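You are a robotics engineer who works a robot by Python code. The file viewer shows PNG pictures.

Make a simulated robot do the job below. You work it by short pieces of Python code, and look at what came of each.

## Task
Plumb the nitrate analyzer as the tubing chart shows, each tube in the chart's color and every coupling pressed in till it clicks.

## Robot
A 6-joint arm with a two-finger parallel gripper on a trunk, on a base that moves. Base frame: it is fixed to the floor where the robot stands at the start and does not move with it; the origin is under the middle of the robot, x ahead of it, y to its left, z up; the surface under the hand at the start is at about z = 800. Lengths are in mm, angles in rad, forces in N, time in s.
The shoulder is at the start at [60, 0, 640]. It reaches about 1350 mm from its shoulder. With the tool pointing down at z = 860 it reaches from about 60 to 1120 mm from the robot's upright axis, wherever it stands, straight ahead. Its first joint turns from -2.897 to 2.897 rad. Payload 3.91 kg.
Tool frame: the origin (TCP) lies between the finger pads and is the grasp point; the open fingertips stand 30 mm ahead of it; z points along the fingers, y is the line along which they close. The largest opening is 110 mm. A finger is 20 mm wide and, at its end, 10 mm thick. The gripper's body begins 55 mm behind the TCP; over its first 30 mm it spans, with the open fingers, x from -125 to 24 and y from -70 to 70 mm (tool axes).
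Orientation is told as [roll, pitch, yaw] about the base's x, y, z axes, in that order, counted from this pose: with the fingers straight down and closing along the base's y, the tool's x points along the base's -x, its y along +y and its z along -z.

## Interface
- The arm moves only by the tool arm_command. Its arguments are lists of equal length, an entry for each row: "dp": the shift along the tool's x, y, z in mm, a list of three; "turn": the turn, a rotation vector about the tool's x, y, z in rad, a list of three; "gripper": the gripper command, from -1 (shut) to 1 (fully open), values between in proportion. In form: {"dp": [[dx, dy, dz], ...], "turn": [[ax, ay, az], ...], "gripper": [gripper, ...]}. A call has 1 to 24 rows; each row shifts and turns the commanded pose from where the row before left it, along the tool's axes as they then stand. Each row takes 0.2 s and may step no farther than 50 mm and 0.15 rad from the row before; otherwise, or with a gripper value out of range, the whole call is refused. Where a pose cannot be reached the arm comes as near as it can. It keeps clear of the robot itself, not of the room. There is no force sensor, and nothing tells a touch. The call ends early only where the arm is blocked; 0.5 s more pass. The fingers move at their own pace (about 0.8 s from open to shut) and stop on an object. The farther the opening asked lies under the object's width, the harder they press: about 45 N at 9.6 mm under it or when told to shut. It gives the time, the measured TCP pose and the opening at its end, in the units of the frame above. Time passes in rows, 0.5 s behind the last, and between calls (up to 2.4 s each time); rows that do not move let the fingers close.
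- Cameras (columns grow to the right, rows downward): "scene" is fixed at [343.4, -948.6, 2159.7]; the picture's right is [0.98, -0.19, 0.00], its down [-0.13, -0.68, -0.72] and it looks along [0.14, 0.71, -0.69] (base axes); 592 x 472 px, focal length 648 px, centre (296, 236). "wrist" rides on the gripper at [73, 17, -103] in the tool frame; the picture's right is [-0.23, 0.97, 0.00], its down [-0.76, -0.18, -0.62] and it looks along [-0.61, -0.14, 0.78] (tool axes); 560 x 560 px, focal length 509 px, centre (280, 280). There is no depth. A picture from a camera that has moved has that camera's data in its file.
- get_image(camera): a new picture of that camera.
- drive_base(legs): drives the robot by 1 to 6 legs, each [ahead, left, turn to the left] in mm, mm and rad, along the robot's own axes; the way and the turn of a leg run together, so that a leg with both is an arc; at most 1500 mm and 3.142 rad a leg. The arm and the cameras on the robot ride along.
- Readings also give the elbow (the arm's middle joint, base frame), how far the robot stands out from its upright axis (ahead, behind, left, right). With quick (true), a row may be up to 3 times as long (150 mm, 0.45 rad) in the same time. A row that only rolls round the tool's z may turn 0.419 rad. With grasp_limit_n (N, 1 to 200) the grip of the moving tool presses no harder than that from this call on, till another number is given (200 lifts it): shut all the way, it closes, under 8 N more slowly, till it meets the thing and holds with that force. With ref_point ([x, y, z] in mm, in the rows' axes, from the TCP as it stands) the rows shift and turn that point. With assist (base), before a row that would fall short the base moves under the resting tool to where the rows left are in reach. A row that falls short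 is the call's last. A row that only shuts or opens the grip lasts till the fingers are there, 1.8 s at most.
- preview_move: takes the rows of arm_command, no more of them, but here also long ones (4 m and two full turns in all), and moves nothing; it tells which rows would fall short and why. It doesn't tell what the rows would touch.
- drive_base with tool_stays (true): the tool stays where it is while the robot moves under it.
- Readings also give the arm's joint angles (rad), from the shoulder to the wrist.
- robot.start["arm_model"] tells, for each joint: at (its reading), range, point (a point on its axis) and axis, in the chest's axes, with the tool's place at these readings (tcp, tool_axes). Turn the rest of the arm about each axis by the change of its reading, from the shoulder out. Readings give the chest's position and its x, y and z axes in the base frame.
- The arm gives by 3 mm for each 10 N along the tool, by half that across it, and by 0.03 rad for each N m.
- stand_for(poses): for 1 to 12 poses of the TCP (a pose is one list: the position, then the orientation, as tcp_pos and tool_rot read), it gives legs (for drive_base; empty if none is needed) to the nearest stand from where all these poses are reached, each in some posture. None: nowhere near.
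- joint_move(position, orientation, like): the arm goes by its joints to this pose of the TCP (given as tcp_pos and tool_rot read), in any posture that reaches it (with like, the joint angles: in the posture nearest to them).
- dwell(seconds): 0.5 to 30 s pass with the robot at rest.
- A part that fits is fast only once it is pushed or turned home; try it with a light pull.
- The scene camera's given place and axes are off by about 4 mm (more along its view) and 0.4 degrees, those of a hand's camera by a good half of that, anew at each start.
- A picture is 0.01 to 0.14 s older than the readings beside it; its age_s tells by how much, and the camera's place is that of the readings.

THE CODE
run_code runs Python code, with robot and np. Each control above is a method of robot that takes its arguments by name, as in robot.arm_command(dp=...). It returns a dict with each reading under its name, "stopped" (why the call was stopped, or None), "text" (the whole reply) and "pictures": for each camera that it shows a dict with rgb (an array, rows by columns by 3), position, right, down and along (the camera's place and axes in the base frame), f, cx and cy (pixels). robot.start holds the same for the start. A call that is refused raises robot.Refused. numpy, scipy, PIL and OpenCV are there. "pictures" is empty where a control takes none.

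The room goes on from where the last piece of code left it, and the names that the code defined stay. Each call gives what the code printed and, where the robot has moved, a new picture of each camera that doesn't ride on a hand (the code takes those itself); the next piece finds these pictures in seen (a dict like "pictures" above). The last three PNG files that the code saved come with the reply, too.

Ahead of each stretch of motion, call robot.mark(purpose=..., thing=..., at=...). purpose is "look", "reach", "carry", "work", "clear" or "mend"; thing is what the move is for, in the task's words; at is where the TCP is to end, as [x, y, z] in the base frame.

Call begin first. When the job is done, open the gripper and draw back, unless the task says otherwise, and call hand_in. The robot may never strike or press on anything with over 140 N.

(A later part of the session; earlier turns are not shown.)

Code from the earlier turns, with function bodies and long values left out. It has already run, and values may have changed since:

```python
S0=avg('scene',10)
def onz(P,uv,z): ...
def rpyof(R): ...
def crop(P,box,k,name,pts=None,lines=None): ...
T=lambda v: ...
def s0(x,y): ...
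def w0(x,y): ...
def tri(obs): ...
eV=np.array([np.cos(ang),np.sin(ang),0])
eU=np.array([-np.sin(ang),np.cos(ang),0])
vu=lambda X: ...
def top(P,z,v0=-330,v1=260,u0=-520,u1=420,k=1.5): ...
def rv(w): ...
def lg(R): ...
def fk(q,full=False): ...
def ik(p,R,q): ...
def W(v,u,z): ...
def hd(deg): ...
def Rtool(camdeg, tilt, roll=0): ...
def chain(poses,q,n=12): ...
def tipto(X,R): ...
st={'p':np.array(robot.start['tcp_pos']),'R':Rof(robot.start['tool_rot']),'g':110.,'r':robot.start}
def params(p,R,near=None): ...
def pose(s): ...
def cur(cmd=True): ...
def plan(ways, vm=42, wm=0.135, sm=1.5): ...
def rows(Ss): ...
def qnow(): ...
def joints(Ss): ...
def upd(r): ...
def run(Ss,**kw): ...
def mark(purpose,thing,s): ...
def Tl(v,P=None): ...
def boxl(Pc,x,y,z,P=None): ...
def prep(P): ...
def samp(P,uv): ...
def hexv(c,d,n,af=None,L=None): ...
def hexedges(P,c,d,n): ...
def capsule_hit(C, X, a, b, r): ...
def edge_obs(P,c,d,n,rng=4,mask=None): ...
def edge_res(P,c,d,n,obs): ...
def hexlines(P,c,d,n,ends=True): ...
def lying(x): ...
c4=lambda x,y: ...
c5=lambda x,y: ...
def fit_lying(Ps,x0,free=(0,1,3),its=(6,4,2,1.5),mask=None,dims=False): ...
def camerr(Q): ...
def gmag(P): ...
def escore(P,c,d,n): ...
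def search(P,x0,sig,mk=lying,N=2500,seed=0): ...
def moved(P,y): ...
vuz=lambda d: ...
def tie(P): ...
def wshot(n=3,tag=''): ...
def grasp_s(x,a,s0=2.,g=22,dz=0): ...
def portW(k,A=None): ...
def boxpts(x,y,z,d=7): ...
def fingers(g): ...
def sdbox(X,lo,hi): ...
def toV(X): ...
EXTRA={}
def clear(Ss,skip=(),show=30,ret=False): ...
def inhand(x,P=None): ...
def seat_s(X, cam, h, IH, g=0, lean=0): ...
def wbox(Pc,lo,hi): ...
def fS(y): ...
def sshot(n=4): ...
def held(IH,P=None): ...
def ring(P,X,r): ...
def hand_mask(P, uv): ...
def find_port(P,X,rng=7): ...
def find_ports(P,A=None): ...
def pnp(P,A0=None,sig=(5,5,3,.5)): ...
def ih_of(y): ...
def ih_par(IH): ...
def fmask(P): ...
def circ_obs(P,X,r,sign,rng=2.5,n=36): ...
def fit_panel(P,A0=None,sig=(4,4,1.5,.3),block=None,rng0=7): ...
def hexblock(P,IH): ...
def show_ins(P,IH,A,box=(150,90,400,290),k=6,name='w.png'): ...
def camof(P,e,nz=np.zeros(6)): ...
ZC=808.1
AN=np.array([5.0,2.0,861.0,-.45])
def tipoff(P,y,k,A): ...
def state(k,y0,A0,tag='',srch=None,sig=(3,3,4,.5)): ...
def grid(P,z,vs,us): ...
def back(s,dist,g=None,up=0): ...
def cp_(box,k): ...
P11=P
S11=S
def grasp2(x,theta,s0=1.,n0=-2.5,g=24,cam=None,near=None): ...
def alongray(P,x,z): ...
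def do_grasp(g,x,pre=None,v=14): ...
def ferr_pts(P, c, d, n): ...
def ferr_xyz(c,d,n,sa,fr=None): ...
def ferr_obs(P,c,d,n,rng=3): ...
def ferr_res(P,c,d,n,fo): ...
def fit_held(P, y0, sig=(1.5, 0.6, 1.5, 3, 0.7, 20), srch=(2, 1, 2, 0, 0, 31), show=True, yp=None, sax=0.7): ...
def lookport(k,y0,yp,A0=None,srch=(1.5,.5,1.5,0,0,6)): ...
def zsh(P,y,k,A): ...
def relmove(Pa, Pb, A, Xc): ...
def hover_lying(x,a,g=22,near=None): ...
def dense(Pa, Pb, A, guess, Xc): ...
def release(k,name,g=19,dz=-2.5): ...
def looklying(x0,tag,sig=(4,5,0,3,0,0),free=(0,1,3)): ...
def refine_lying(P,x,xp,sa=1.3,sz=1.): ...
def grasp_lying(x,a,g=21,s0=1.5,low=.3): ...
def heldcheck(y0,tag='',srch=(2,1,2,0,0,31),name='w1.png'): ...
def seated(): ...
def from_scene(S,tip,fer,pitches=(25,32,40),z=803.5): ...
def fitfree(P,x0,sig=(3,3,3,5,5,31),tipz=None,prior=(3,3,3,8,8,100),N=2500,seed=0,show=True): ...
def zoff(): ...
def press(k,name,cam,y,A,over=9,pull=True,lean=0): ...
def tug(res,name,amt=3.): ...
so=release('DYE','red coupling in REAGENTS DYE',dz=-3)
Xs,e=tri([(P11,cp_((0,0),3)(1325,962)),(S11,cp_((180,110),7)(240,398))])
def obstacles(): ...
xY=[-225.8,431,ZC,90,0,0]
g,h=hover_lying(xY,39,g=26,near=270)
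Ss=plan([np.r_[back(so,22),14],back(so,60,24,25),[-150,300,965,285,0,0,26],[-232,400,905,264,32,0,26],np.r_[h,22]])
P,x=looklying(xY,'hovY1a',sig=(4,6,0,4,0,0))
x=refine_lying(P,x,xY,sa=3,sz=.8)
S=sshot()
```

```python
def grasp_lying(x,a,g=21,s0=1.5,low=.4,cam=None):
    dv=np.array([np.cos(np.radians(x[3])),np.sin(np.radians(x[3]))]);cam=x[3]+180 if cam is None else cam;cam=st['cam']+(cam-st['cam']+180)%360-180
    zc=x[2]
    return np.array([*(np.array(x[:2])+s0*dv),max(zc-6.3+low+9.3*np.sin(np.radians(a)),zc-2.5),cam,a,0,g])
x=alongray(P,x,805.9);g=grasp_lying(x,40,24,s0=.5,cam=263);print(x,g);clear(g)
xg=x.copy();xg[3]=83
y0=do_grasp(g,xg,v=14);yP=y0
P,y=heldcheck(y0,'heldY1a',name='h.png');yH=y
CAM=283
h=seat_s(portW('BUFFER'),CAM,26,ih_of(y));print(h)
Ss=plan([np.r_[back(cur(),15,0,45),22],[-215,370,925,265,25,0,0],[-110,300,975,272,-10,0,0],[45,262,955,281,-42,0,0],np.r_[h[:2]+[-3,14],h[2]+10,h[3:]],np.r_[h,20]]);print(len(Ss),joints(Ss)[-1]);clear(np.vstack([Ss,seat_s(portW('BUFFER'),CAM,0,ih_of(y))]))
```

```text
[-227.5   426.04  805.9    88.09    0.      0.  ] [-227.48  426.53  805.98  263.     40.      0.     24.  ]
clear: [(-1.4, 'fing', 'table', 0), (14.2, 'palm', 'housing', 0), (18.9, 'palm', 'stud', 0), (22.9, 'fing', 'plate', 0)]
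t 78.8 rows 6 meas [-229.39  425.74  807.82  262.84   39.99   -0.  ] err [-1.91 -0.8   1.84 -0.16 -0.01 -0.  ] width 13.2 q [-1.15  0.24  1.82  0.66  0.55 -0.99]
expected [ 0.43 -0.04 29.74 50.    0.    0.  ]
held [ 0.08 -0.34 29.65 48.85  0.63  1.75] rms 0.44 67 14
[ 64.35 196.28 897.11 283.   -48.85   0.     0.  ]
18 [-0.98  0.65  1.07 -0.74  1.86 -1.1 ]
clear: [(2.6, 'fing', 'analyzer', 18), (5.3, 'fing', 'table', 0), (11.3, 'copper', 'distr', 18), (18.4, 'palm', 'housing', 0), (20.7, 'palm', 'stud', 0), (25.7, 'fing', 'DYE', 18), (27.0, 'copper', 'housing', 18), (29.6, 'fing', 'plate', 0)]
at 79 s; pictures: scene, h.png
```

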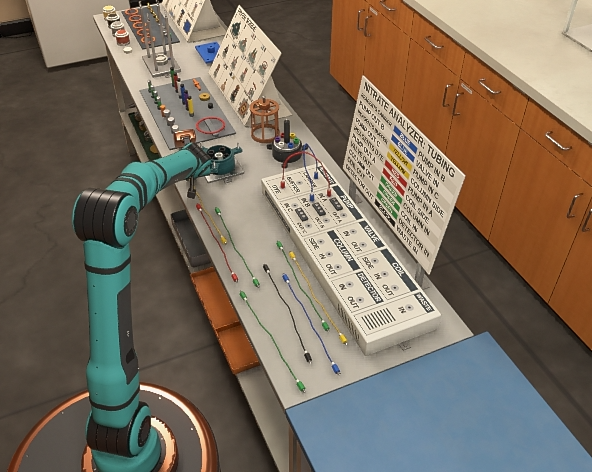

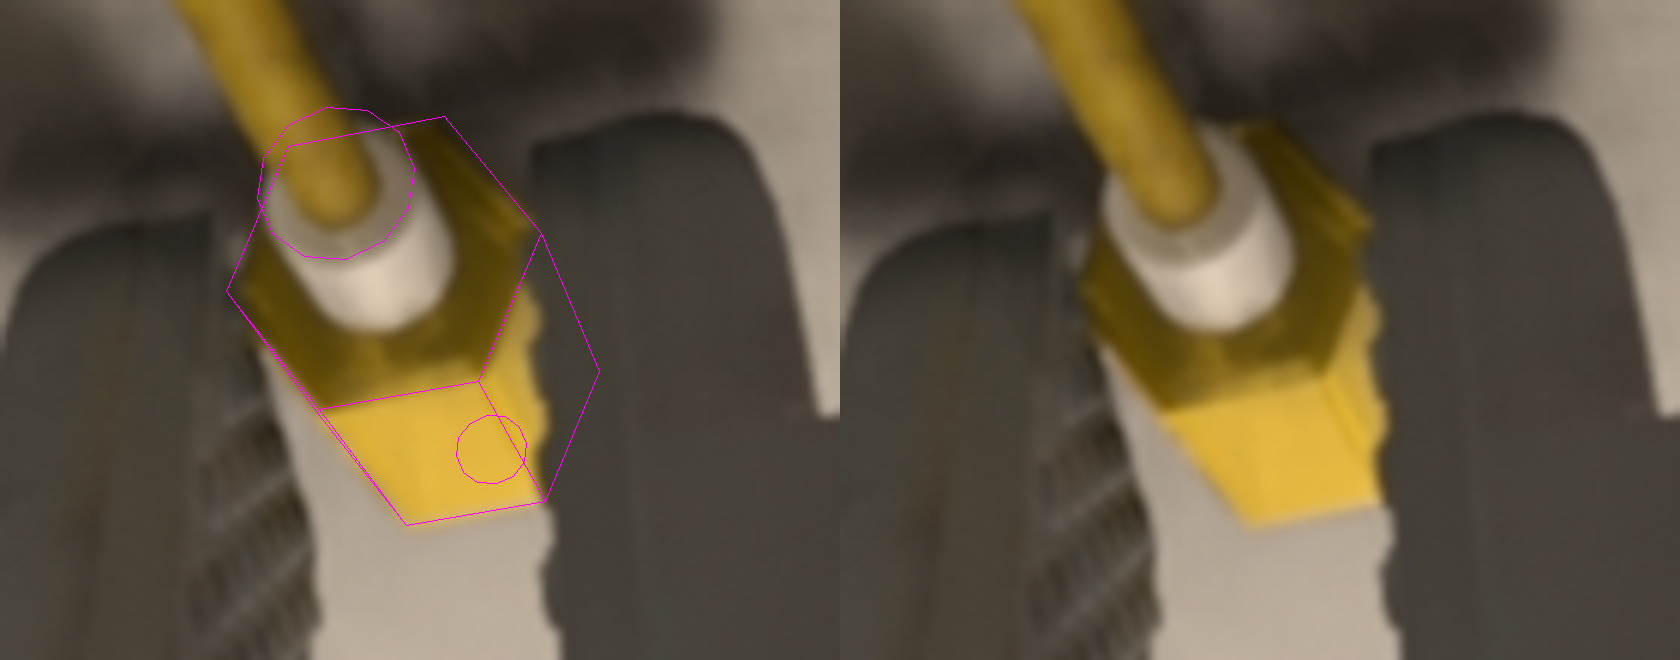

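```python
CAM=287
h=seat_s(portW('BUFFER'),CAM,26,ih_of(y))
Ss=plan([np.r_[back(cur(),15,0,45),22],[-215,370,925,265,25,0,0],[-110,300,975,274,-10,0,0],[45,262,955,285,-42,0,0],np.r_[h[:2]+[-3,14],h[2]+10,h[3:]],np.r_[h,20]]);clear(np.vstack([Ss,seat_s(portW('BUFFER'),CAM,0,ih_of(y))]))
mark('carry','yellow tube coupling to REAGENTS BUFFER',h)
r=run(Ss)
P,y,A=lookport('BUFFER',yH,yP)
S=sshot();crop(S,(170,110,380,300),6,'s.png');
```

```text
clear: [(2.6, 'fing', 'analyzer', 18), (5.3, 'fing', 'table', 0), (15.9, 'copper', 'housing', 18), (18.4, 'palm', 'housing', 0), (20.7, 'palm', 'stud', 0), (22.8, 'copper', 'distr', 18), (24.2, 'fing', 'DYE', 18), (29.6, 'fing', 'plate', 0)]
t 82.9 rows 18 meas [ 64.86 195.95 899.95 286.78 -48.82   0.04] err [ 0.49 -0.32  2.83 -0.22  0.04  0.04] width 13.2 q [-0.99  0.61  1.11 -0.76  1.8  -1.13]
held [-0.09 -0.23 29.43 48.97  1.03  0.81] rms 0.41 63 0
panel [  4.89   3.41 860.99  -0.44] holes [] rings {'BUFFER': (7, 10.98)}
tip, shoulder [-0.31 -1.22 16.02] [-0.13 -1.19 26.02]
at 83 s; pictures: scene, w.png, w1.png, s.png
```

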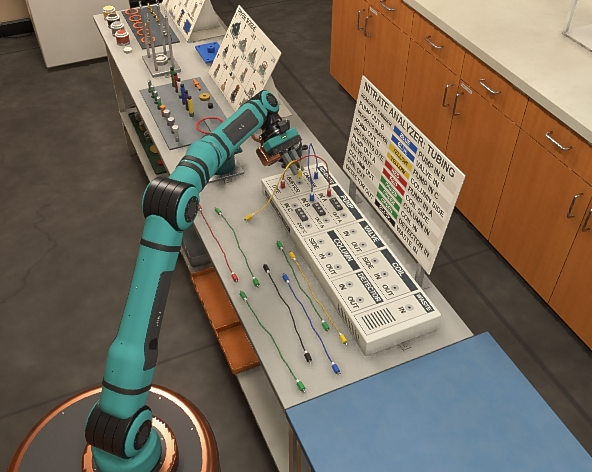

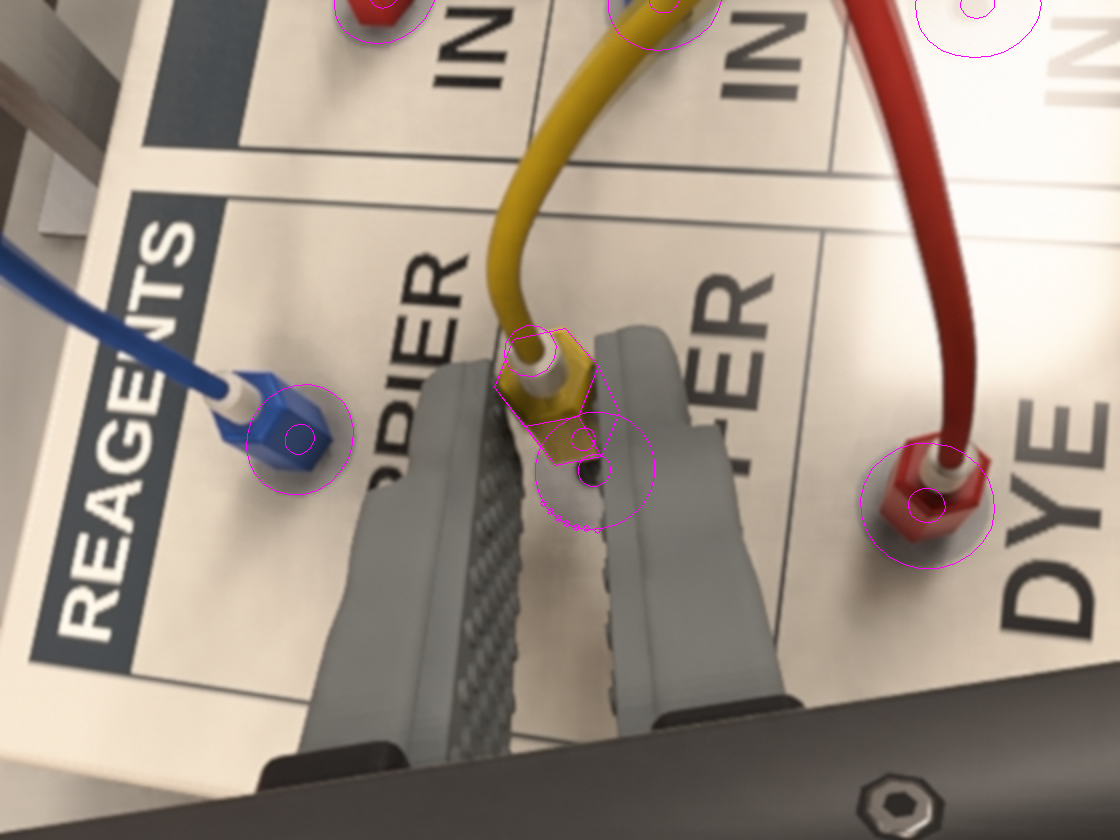

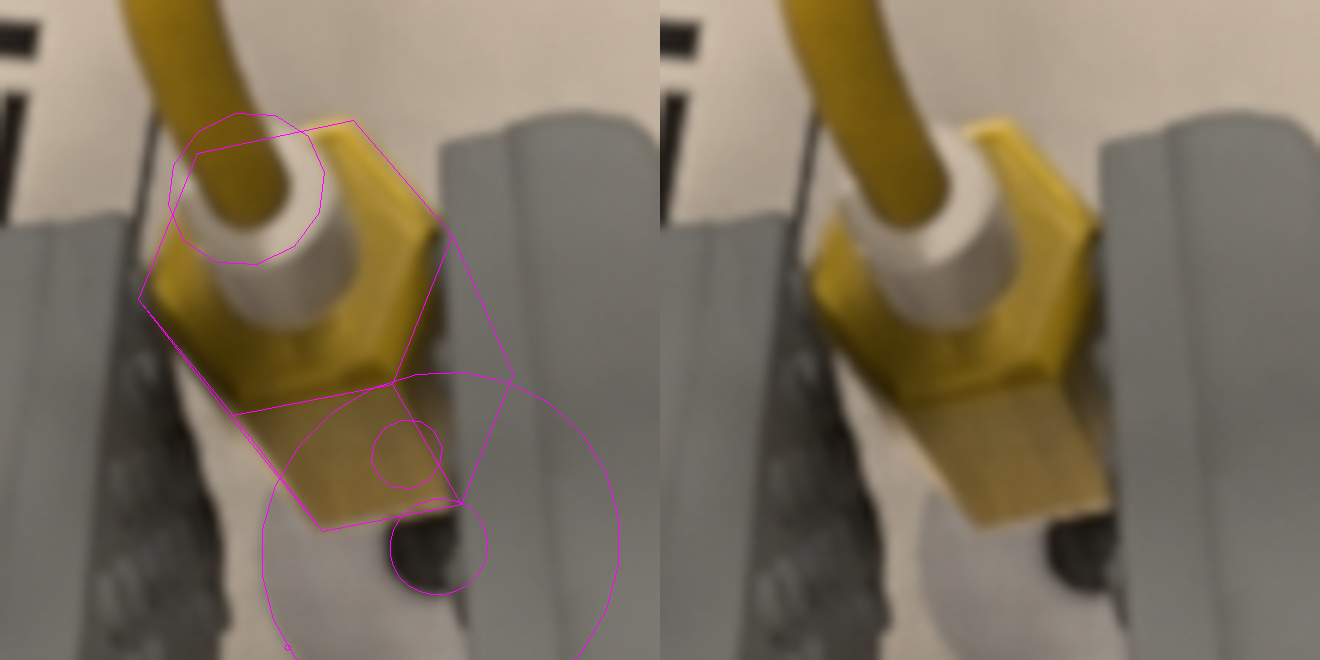

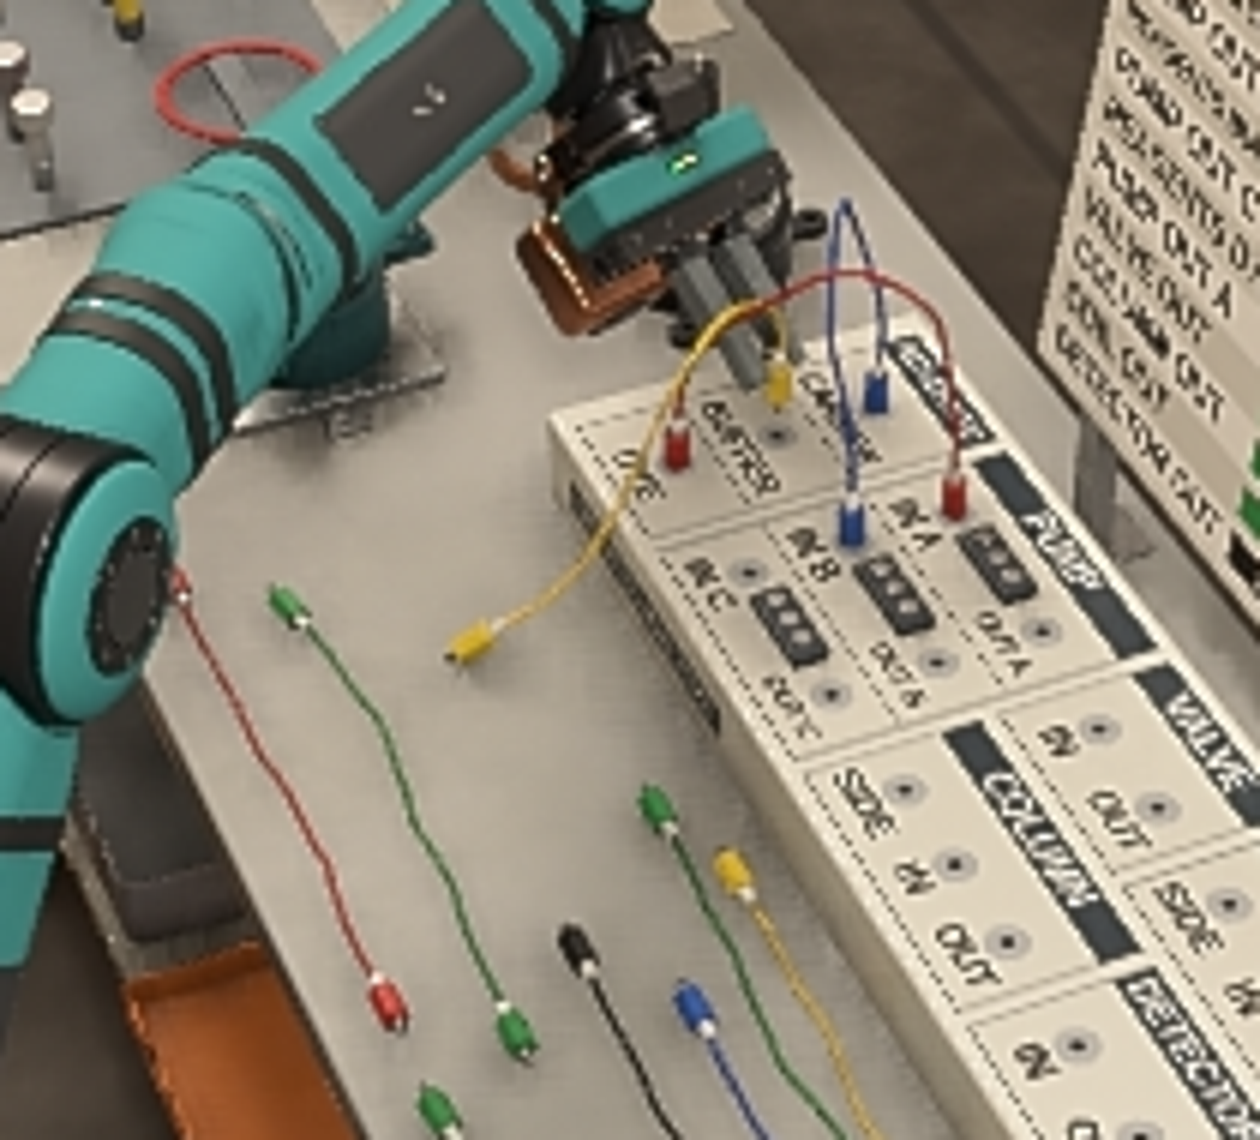

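```python
A[0]+=.3;A[1]+=.3
res=press('BUFFER','yellow coupling in REAGENTS BUFFER',CAM,y,A)
S=sshot();crop(S,(200,140,330,250),10,'s.png');
```

```text
t 85.1 rows 7 meas [ 63.9  195.62 872.28 286.85 -49.91   0.48] err [-0.9  -2.16 11.14 -0.15 -0.94  0.48] width 13.2 q [-0.99  0.63  1.15 -0.78  1.77 -1.09]
held [-0.24 -0.53 29.74 49.29 -0.75 -1.06] rms 0.25 59 2
panel [  5.19   3.71 851.06  -0.44] holes [] rings {}
PRESSED shoulder by reading -0.0 by picture [  0.73   0.2  -10.33] [ 0.62  0.11 -0.33]
t 85.9 rows 3 meas [ 64.03 195.49 872.28 286.7  -49.16  -0.07] err [-0.76 -2.29 -0.84 -0.3  -0.19 -0.07] width 13.2 q [-0.99  0.62  1.14 -0.76  1.78 -1.1 ]
PULLED: hand held down by 3.0, moved [ 0.01 -0.01 -0.  ]
at 86 s; pictures: scene, w.png, s.png
```

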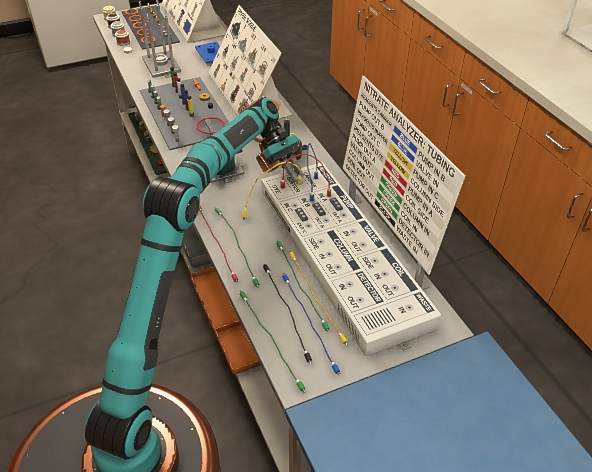

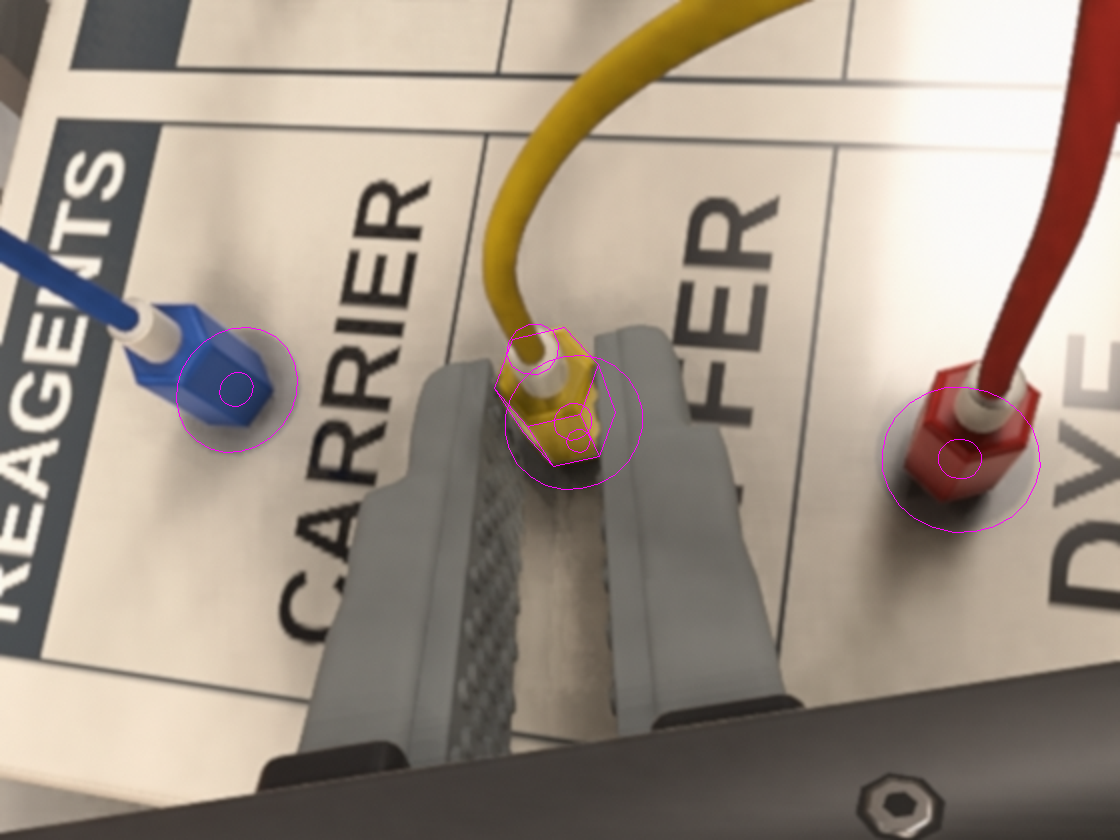

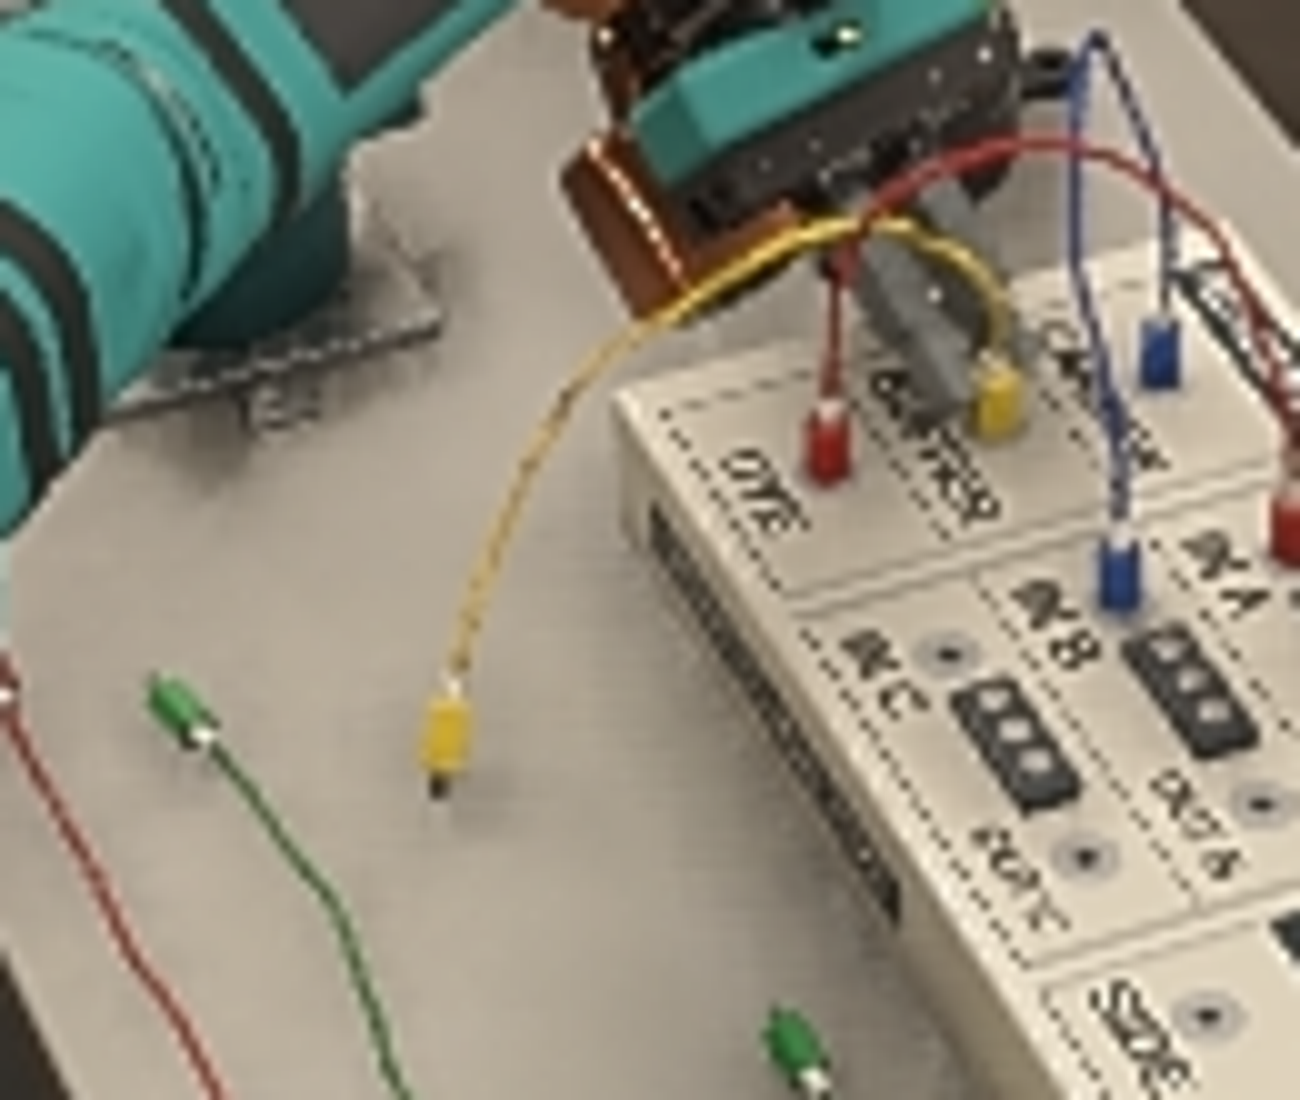

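```python
c_=cp_((200,140),10);xs=from_scene(S,c_(437,795),c_(455,680),pitches=(35,50,65));Sy=S
so=release('BUFFER','yellow coupling in REAGENTS BUFFER',dz=-3);seated()
h=[-158,190,900,350,-12,0,28]
Ss=plan([np.r_[back(so,22),14],back(so,62,24,22),[-90,285,965,315,-28,0,28],[-160,230,935,342,-15,0,28],np.r_[h,25]]);print(len(Ss),joints(Ss)[-1]);clear(Ss[2:],show=30)
mark('reach','free coupling of the yellow tube',h)
r=run(Ss)
P=wshot(tag='lookY1b');S=sshot();crop(P,(0,0,560,420),2,'w.png');crop(S,(200,140,330,250),10,'s.png');
```

```text
[-130.02  177.42  815.72  235.35   35.      0.  ] len 36.6
[-131.53  172.92  819.79  228.28   50.      0.  ] len 36.7
[-132.98  169.37  821.62  218.07   65.      0.  ] len 39.0
t 86.7 rows 2 meas [ 63.39 197.99 871.6  286.69 -48.7    0.26] err [-1.4   0.21  1.48 -0.31  0.27  0.26] width 19.2 q [-0.99  0.62  1.15 -0.76  1.77 -1.1 ]
16 [-1.03  0.12  1.7  -0.19  1.21 -2.1 ]
clear: [(18.9, 'copper', 'housing', 0), (20.4, 'fing', 'BUFFER', 0), (23.3, 'copper', 'distr', 0), (28.1, 'fing', 'DYE', 0)]
t 90.4 rows 16 meas [-160.29  189.74  902.25  350.02  -11.97    0.11] err [-2.29 -0.26  2.25  0.02  0.03  0.11] width 28.4 q [-1.03  0.11  1.71 -0.18  1.21 -2.1 ]
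at 90 s; pictures: scene, w.png, s.png
```

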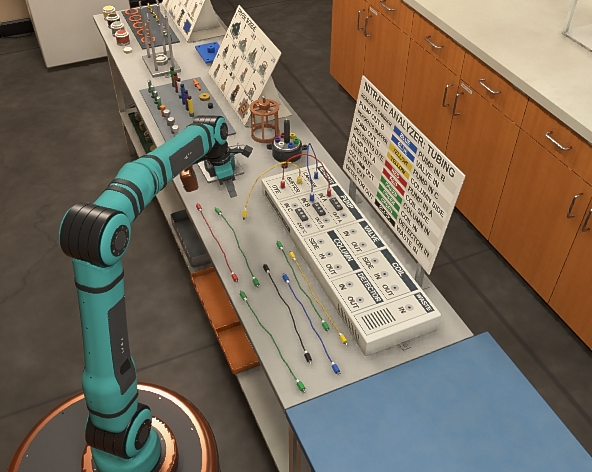

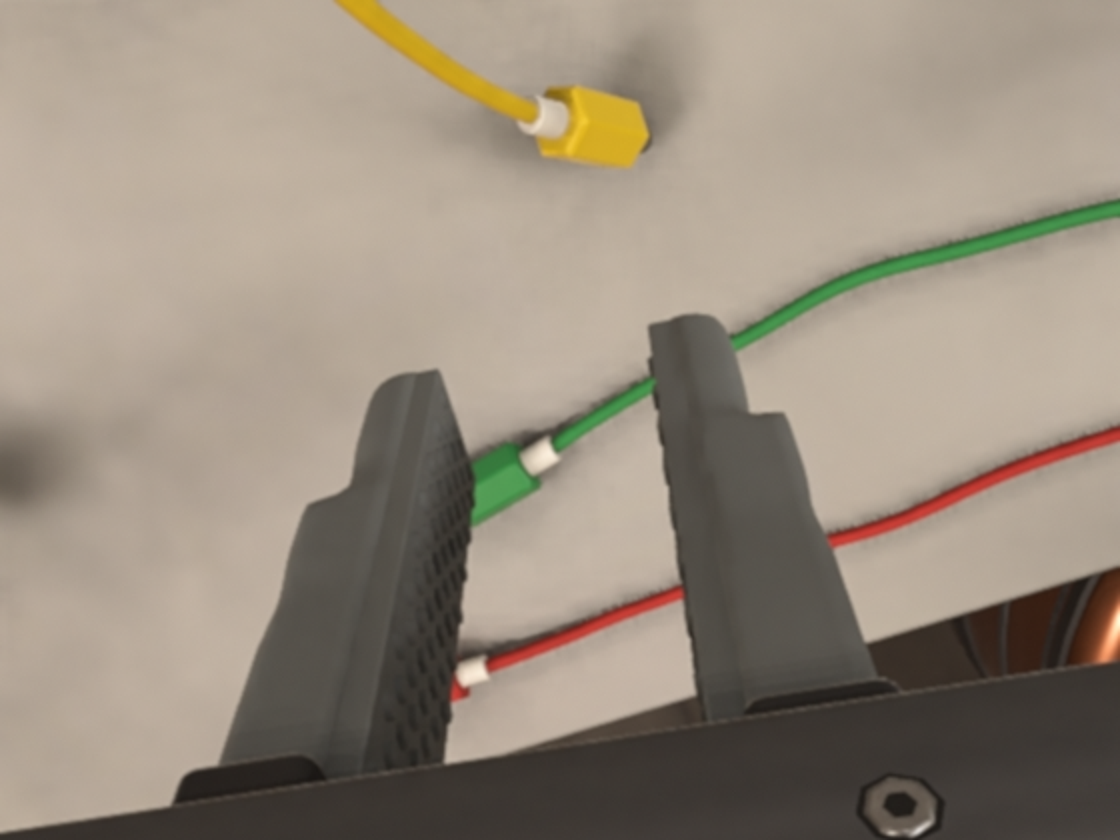

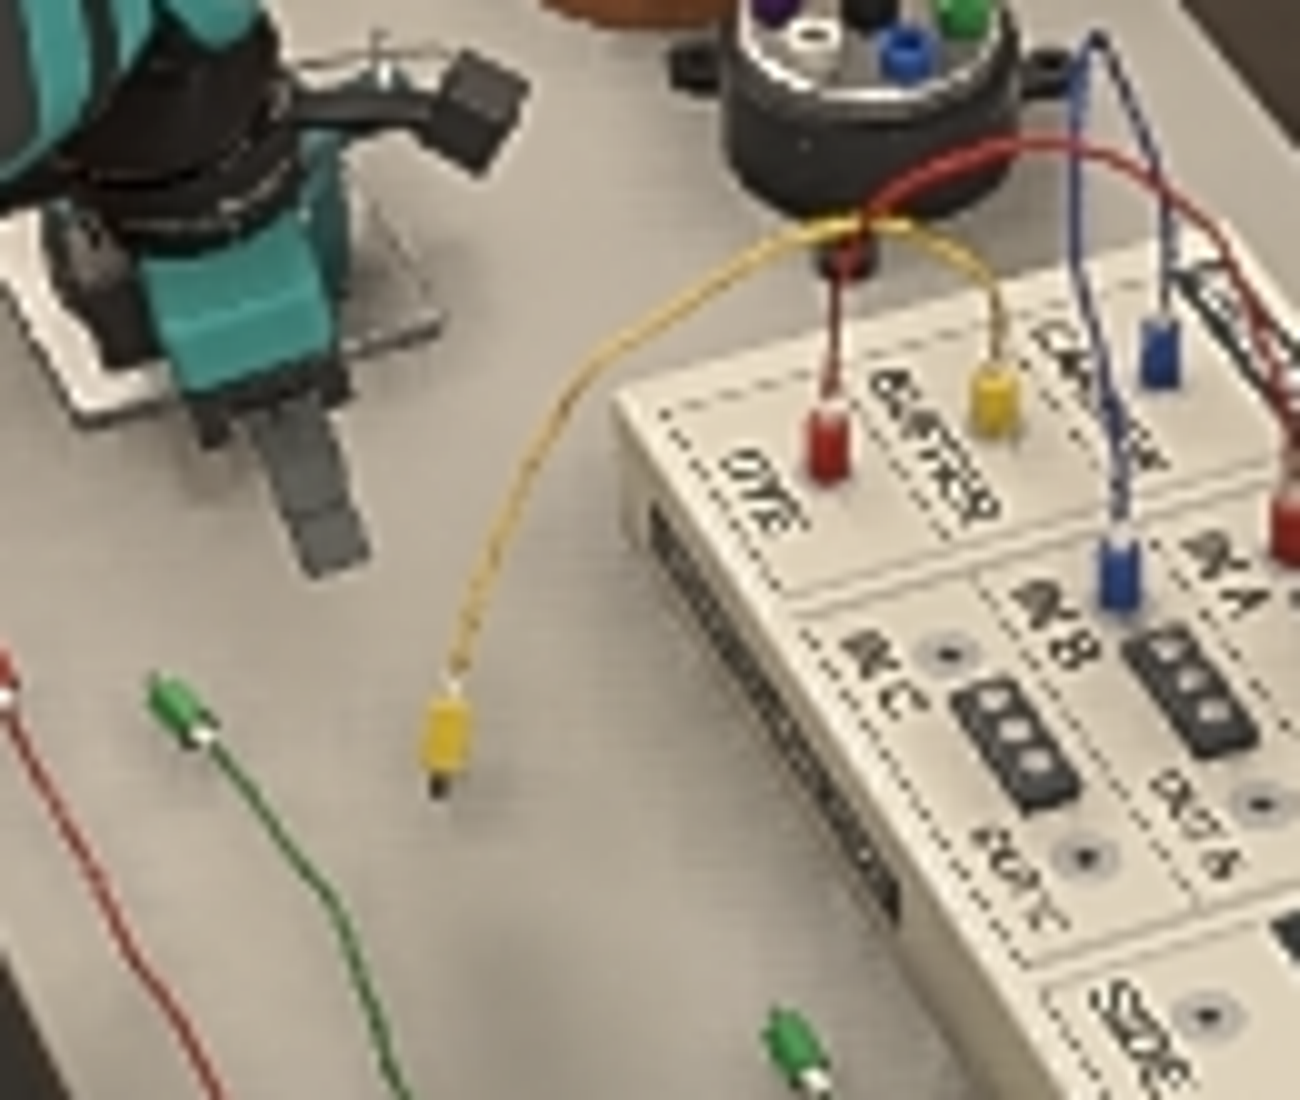

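```python
c2=cp_((0,0),2)
def two(P,S,wt,stp,wf,sf,wc=None,sc_=None):
    T_,e1=tri([(P,wt),(S,stp)]);F,e2=tri([(P,wf),(S,sf)]);d=T_-F;L_=np.linalg.norm(d);d/=L_;c=F+d*20.4
    x=np.r_[vu(c),c[2],np.degrees(np.arctan2(d@eU,d@eV))%360,np.degrees(np.arcsin(-d[2])),0];print('two views',x,'len',round(L_,1),'tip z',round(T_[2],1),e1,e2);return x
x=two(P,S,c2(643,140),c_(437,793),c2(533,112),c_(455,682))
x2=fitfree(P,x,sig=(3,3,2,6,5,31),prior=(2,2,1.5,6,5,100))
def grasp3(x,theta,psi,s0=.5,n0=-2.5,g=24,near=None):
    # hand leaning theta from the coupling's axis, turned psi about it (0: in the upright plane)
    c,d,n=lying(list(x[:5])+[psi]);th=np.radians(theta)
    z=d*np.cos(th)-n*np.sin(th);xx=-d*np.sin(th)-n*np.cos(th);R=np.c_[xx,np.cross(z,xx),z]
    t=c+s0*d+n0*n
    return np.r_[params(t-30*z,R,near=st['cam'] if near is None else near),g]
for th in(42,50):
  for psi in(-60,-45,-30,-15,0,15,30,45):
    g=grasp3(x2,th,psi);q=chain([pose(g)],qnow())[-1];print(th,psi,g[3:6],q[3:],clear(g,show=12,ret=True))
```

```text
two views [-131.62  174.36  813.4   230.62   48.46    0.  ] len 35.1 tip z 802.4 [array([-0. ,  0.4]), array([ 0.1, -0. ])] [array([0.1, 1.7]), array([ 0.2, -0. ])]
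free [-130.11  176.26  813.84  233.18   45.36   20.15] rms 0.72 58 11 score 4.2
42 -60 [464.12 -15.72  37.48] [ 0.46  1.71 -4.37] [(-12.3, 'palm', 'analyzer', 0), (-9.0, 'copper', 'analyzer', 0), (-3.9, 'fing', 'table', 0), (0.5, 'palm', 'DYE', 0), (6.2, 'copper', 'blk0', 0), (11.7, 'mot', 'analyzer', 0)]
42 -45 [448.61  -7.07  29.79] [ 0.39  1.55 -4.16] [(-0.8, 'fing', 'table', 0), (-0.8, 'palm', 'analyzer', 0)]
42 -30 [435.51  -1.46  20.57] [ 0.29  1.42 -3.92] [(3.0, 'fing', 'table', 0)]
42 -15 [423.97   1.65  10.48] [ 0.16  1.31 -3.65] [(6.5, 'fing', 'table', 0)]
42 0 [413.18   2.64   0.  ] [-0.01  1.24 -3.36] [(10.3, 'fing', 'table', 0)]
42 15 [402.38   1.65 -10.48] [-0.19  1.23 -3.04] [(6.5, 'fing', 'table', 0)]
42 30 [390.84  -1.46 -20.57] [-0.37  1.27 -2.73] [(3.0, 'fing', 'table', 0)]
42 45 [377.74  -7.07 -29.79] [-0.52  1.36 -2.45] [(-0.8, 'fing', 'table', 0)]
50 -60 [464.12 -23.72  37.48] [ 0.57  1.65 -4.39] [(-15.5, 'palm', 'analyzer', 0), (-12.6, 'copper', 'analyzer', 0), (-5.0, 'fing', 'table', 0), (8.8, 'mot', 'analyzer', 0), (11.8, 'palm', 'DYE', 0)]
50 -45 [448.61 -15.07  29.79] [ 0.5   1.47 -4.2 ] [(-1.9, 'fing', 'table', 0), (-0.3, 'palm', 'analyzer', 0)]
50 -30 [435.51  -9.46  20.57] [ 0.39  1.31 -3.97] [(1.7, 'fing', 'table', 0)]
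50 -15 [423.97  -6.35  10.48] [ 0.23  1.17 -3.7 ] [(5.7, 'fing', 'table', 0)]
50 0 [413.18  -5.36   0.  ] [ 0.02  1.08 -3.38] [(9.8, 'fing', 'table', 0)]
50 15 [402.38  -6.35 -10.48] [-0.21  1.07 -3.03] [(5.7, 'fing', 'table', 0)]
50 30 [390.84  -9.46 -20.57] [-0.43  1.13 -2.69] [(1.7, 'fing', 'table', 0)]
50 45 [377.74 -15.07 -29.79] [-0.61  1.24 -2.39] [(-1.9, 'fing', 'table', 0)]
at 90 s; pictures: w1.png
```

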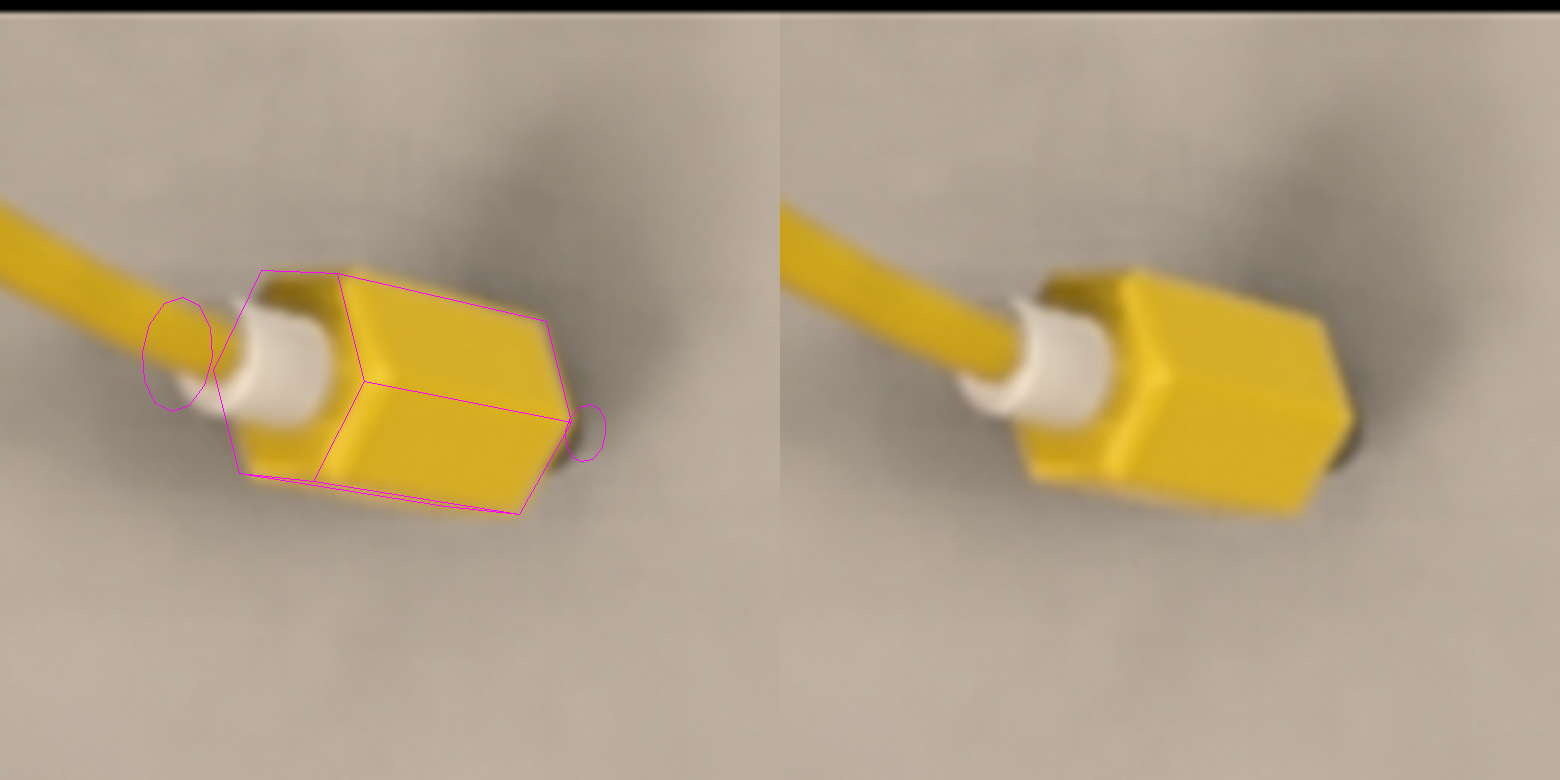

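```python
x=np.array([-131,175,814.8,232,50.5,20.])
g=grasp3(x,45,26,g=26);h=back(g,30);print(g,h)
Ss=plan([np.r_[(cur()[:7]+h)/2+[-6,0,4,0,0,0,0]],np.r_[h,22]]);print(joints(np.vstack([Ss,g]))[-2:]);clear(np.vstack([Ss,g]))
mark('reach','free coupling of the yellow tube',g)
r=run(Ss)
P=wshot(tag='hovY1b');x2=fitfree(P,x,sig=(3,3,2,6,5,31),tipz=800.2,prior=(3,3,2,6,5,100))
```

```text
[-129.26  175.44  812.98  391.38   -8.46  -16.19   26.  ] [-137.34  180.21  841.48  391.38   -8.46  -16.19   26.  ]
[[-1.05  0.17  1.76 -0.34  1.16 -2.76]
 [-1.03  0.19  1.79 -0.35  1.11 -2.75]]
clear: [(4.2, 'fing', 'table', 8)]
t 92.4 rows 8 meas [-139.08  178.83  842.65  391.08   -8.96  -16.25] err [-1.74 -1.37  1.17 -0.3  -0.49 -0.06] width 25.9 q [-1.05  0.17  1.76 -0.34  1.16 -2.76]
free [-131.8   175.93  816.65  230.84   52.02   14.74] rms 0.49 75 4 score 4.05
at 92 s; pictures: scene, w1.png
```

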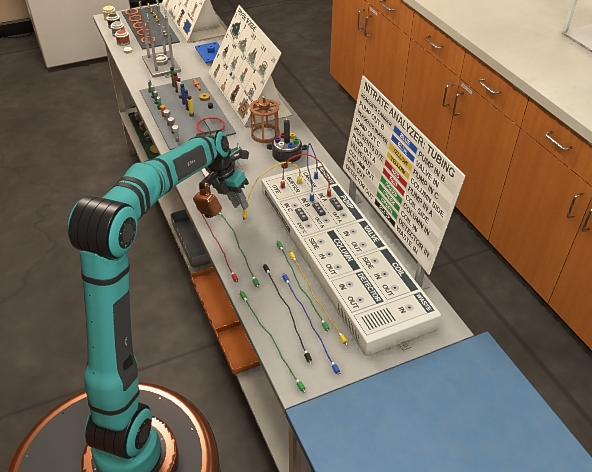

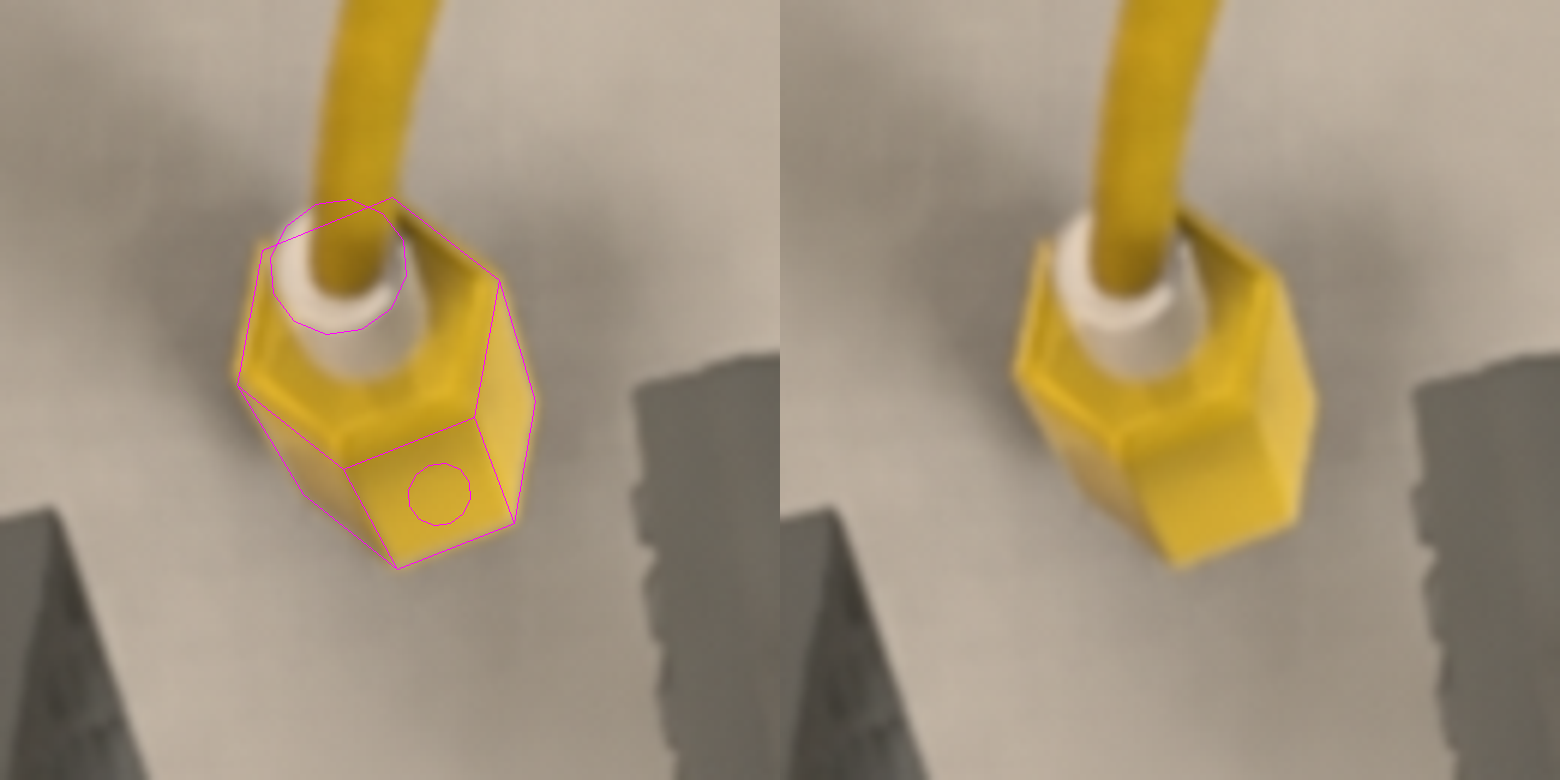

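```python
x=x2;g=grasp3(x,45,26,g=24);print(g)
y0=do_grasp(g,x,v=16);yP=y0
P,y=heldcheck(y0,'heldY1b',name='h.png');yH=y
CAM=368
h=seat_s(portW('INC'),CAM,26,ih_of(y));print(h)
Ss=plan([np.r_[back(cur(),0,0,35),22],[-85,130,900,378,-30,-6,0],np.r_[h[:2]+[-14,2],h[2]+10,h[3:]],np.r_[h,20]]);print(len(Ss),joints(Ss)[:,5].min(),joints(Ss)[-1]);clear(np.vstack([Ss,seat_s(portW('INC'),CAM,0,ih_of(y))]))
assert 11<st['r']['width']<14
mark('carry','yellow tube coupling to PUMP IN C',h)
r=run(Ss)
P,y,A=lookport('INC',yH,yP)
```

```text
[-130.03  176.37  814.87  389.81   -9.94  -15.65   24.  ]
t 94.1 rows 5 meas [-131.47  176.2   816.68  389.54  -10.24  -15.69] err [-1.45 -0.16  1.8  -0.26 -0.3  -0.04] width 12.8 q [-1.03  0.18  1.8  -0.35  1.09 -2.72]
expected [ -1.41  -0.    27.88  45.     0.   -11.26]
held [ -1.9   -0.72  27.74  46.57   0.09 -12.75] rms 0.58 46 5
[  8.81 101.71 897.23 368.   -46.57   0.     0.  ]
10 -2.740085263034606 [-0.84  0.08  1.89 -0.71  0.54 -2.16]
clear: [(3.0, 'fing', 'analyzer', 10), (4.9, 'fing', 'blk0', 10), (14.7, 'fing', 'table', 0)]
t 96.5 rows 10 meas [  7.87 100.2  899.52 367.91 -46.7   -0.08] err [-0.94 -1.52  2.3  -0.09 -0.13 -0.08] width 12.8 q [-0.84  0.07  1.89 -0.72  0.54 -2.16]
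held [ -1.69  -0.52  27.48  47.45   0.57 -11.39] rms 0.41 43 5
panel [  4.46   2.74 858.73  -0.37] holes [] rings {'INC': (6, 11.01), 'OUTB': (10, 11.0)}
tip, shoulder [ 0.38 -1.17 18.6 ] [ 0.52 -1.05 28.6 ]
at 96 s; pictures: scene, h.png, w.png, w1.png
```

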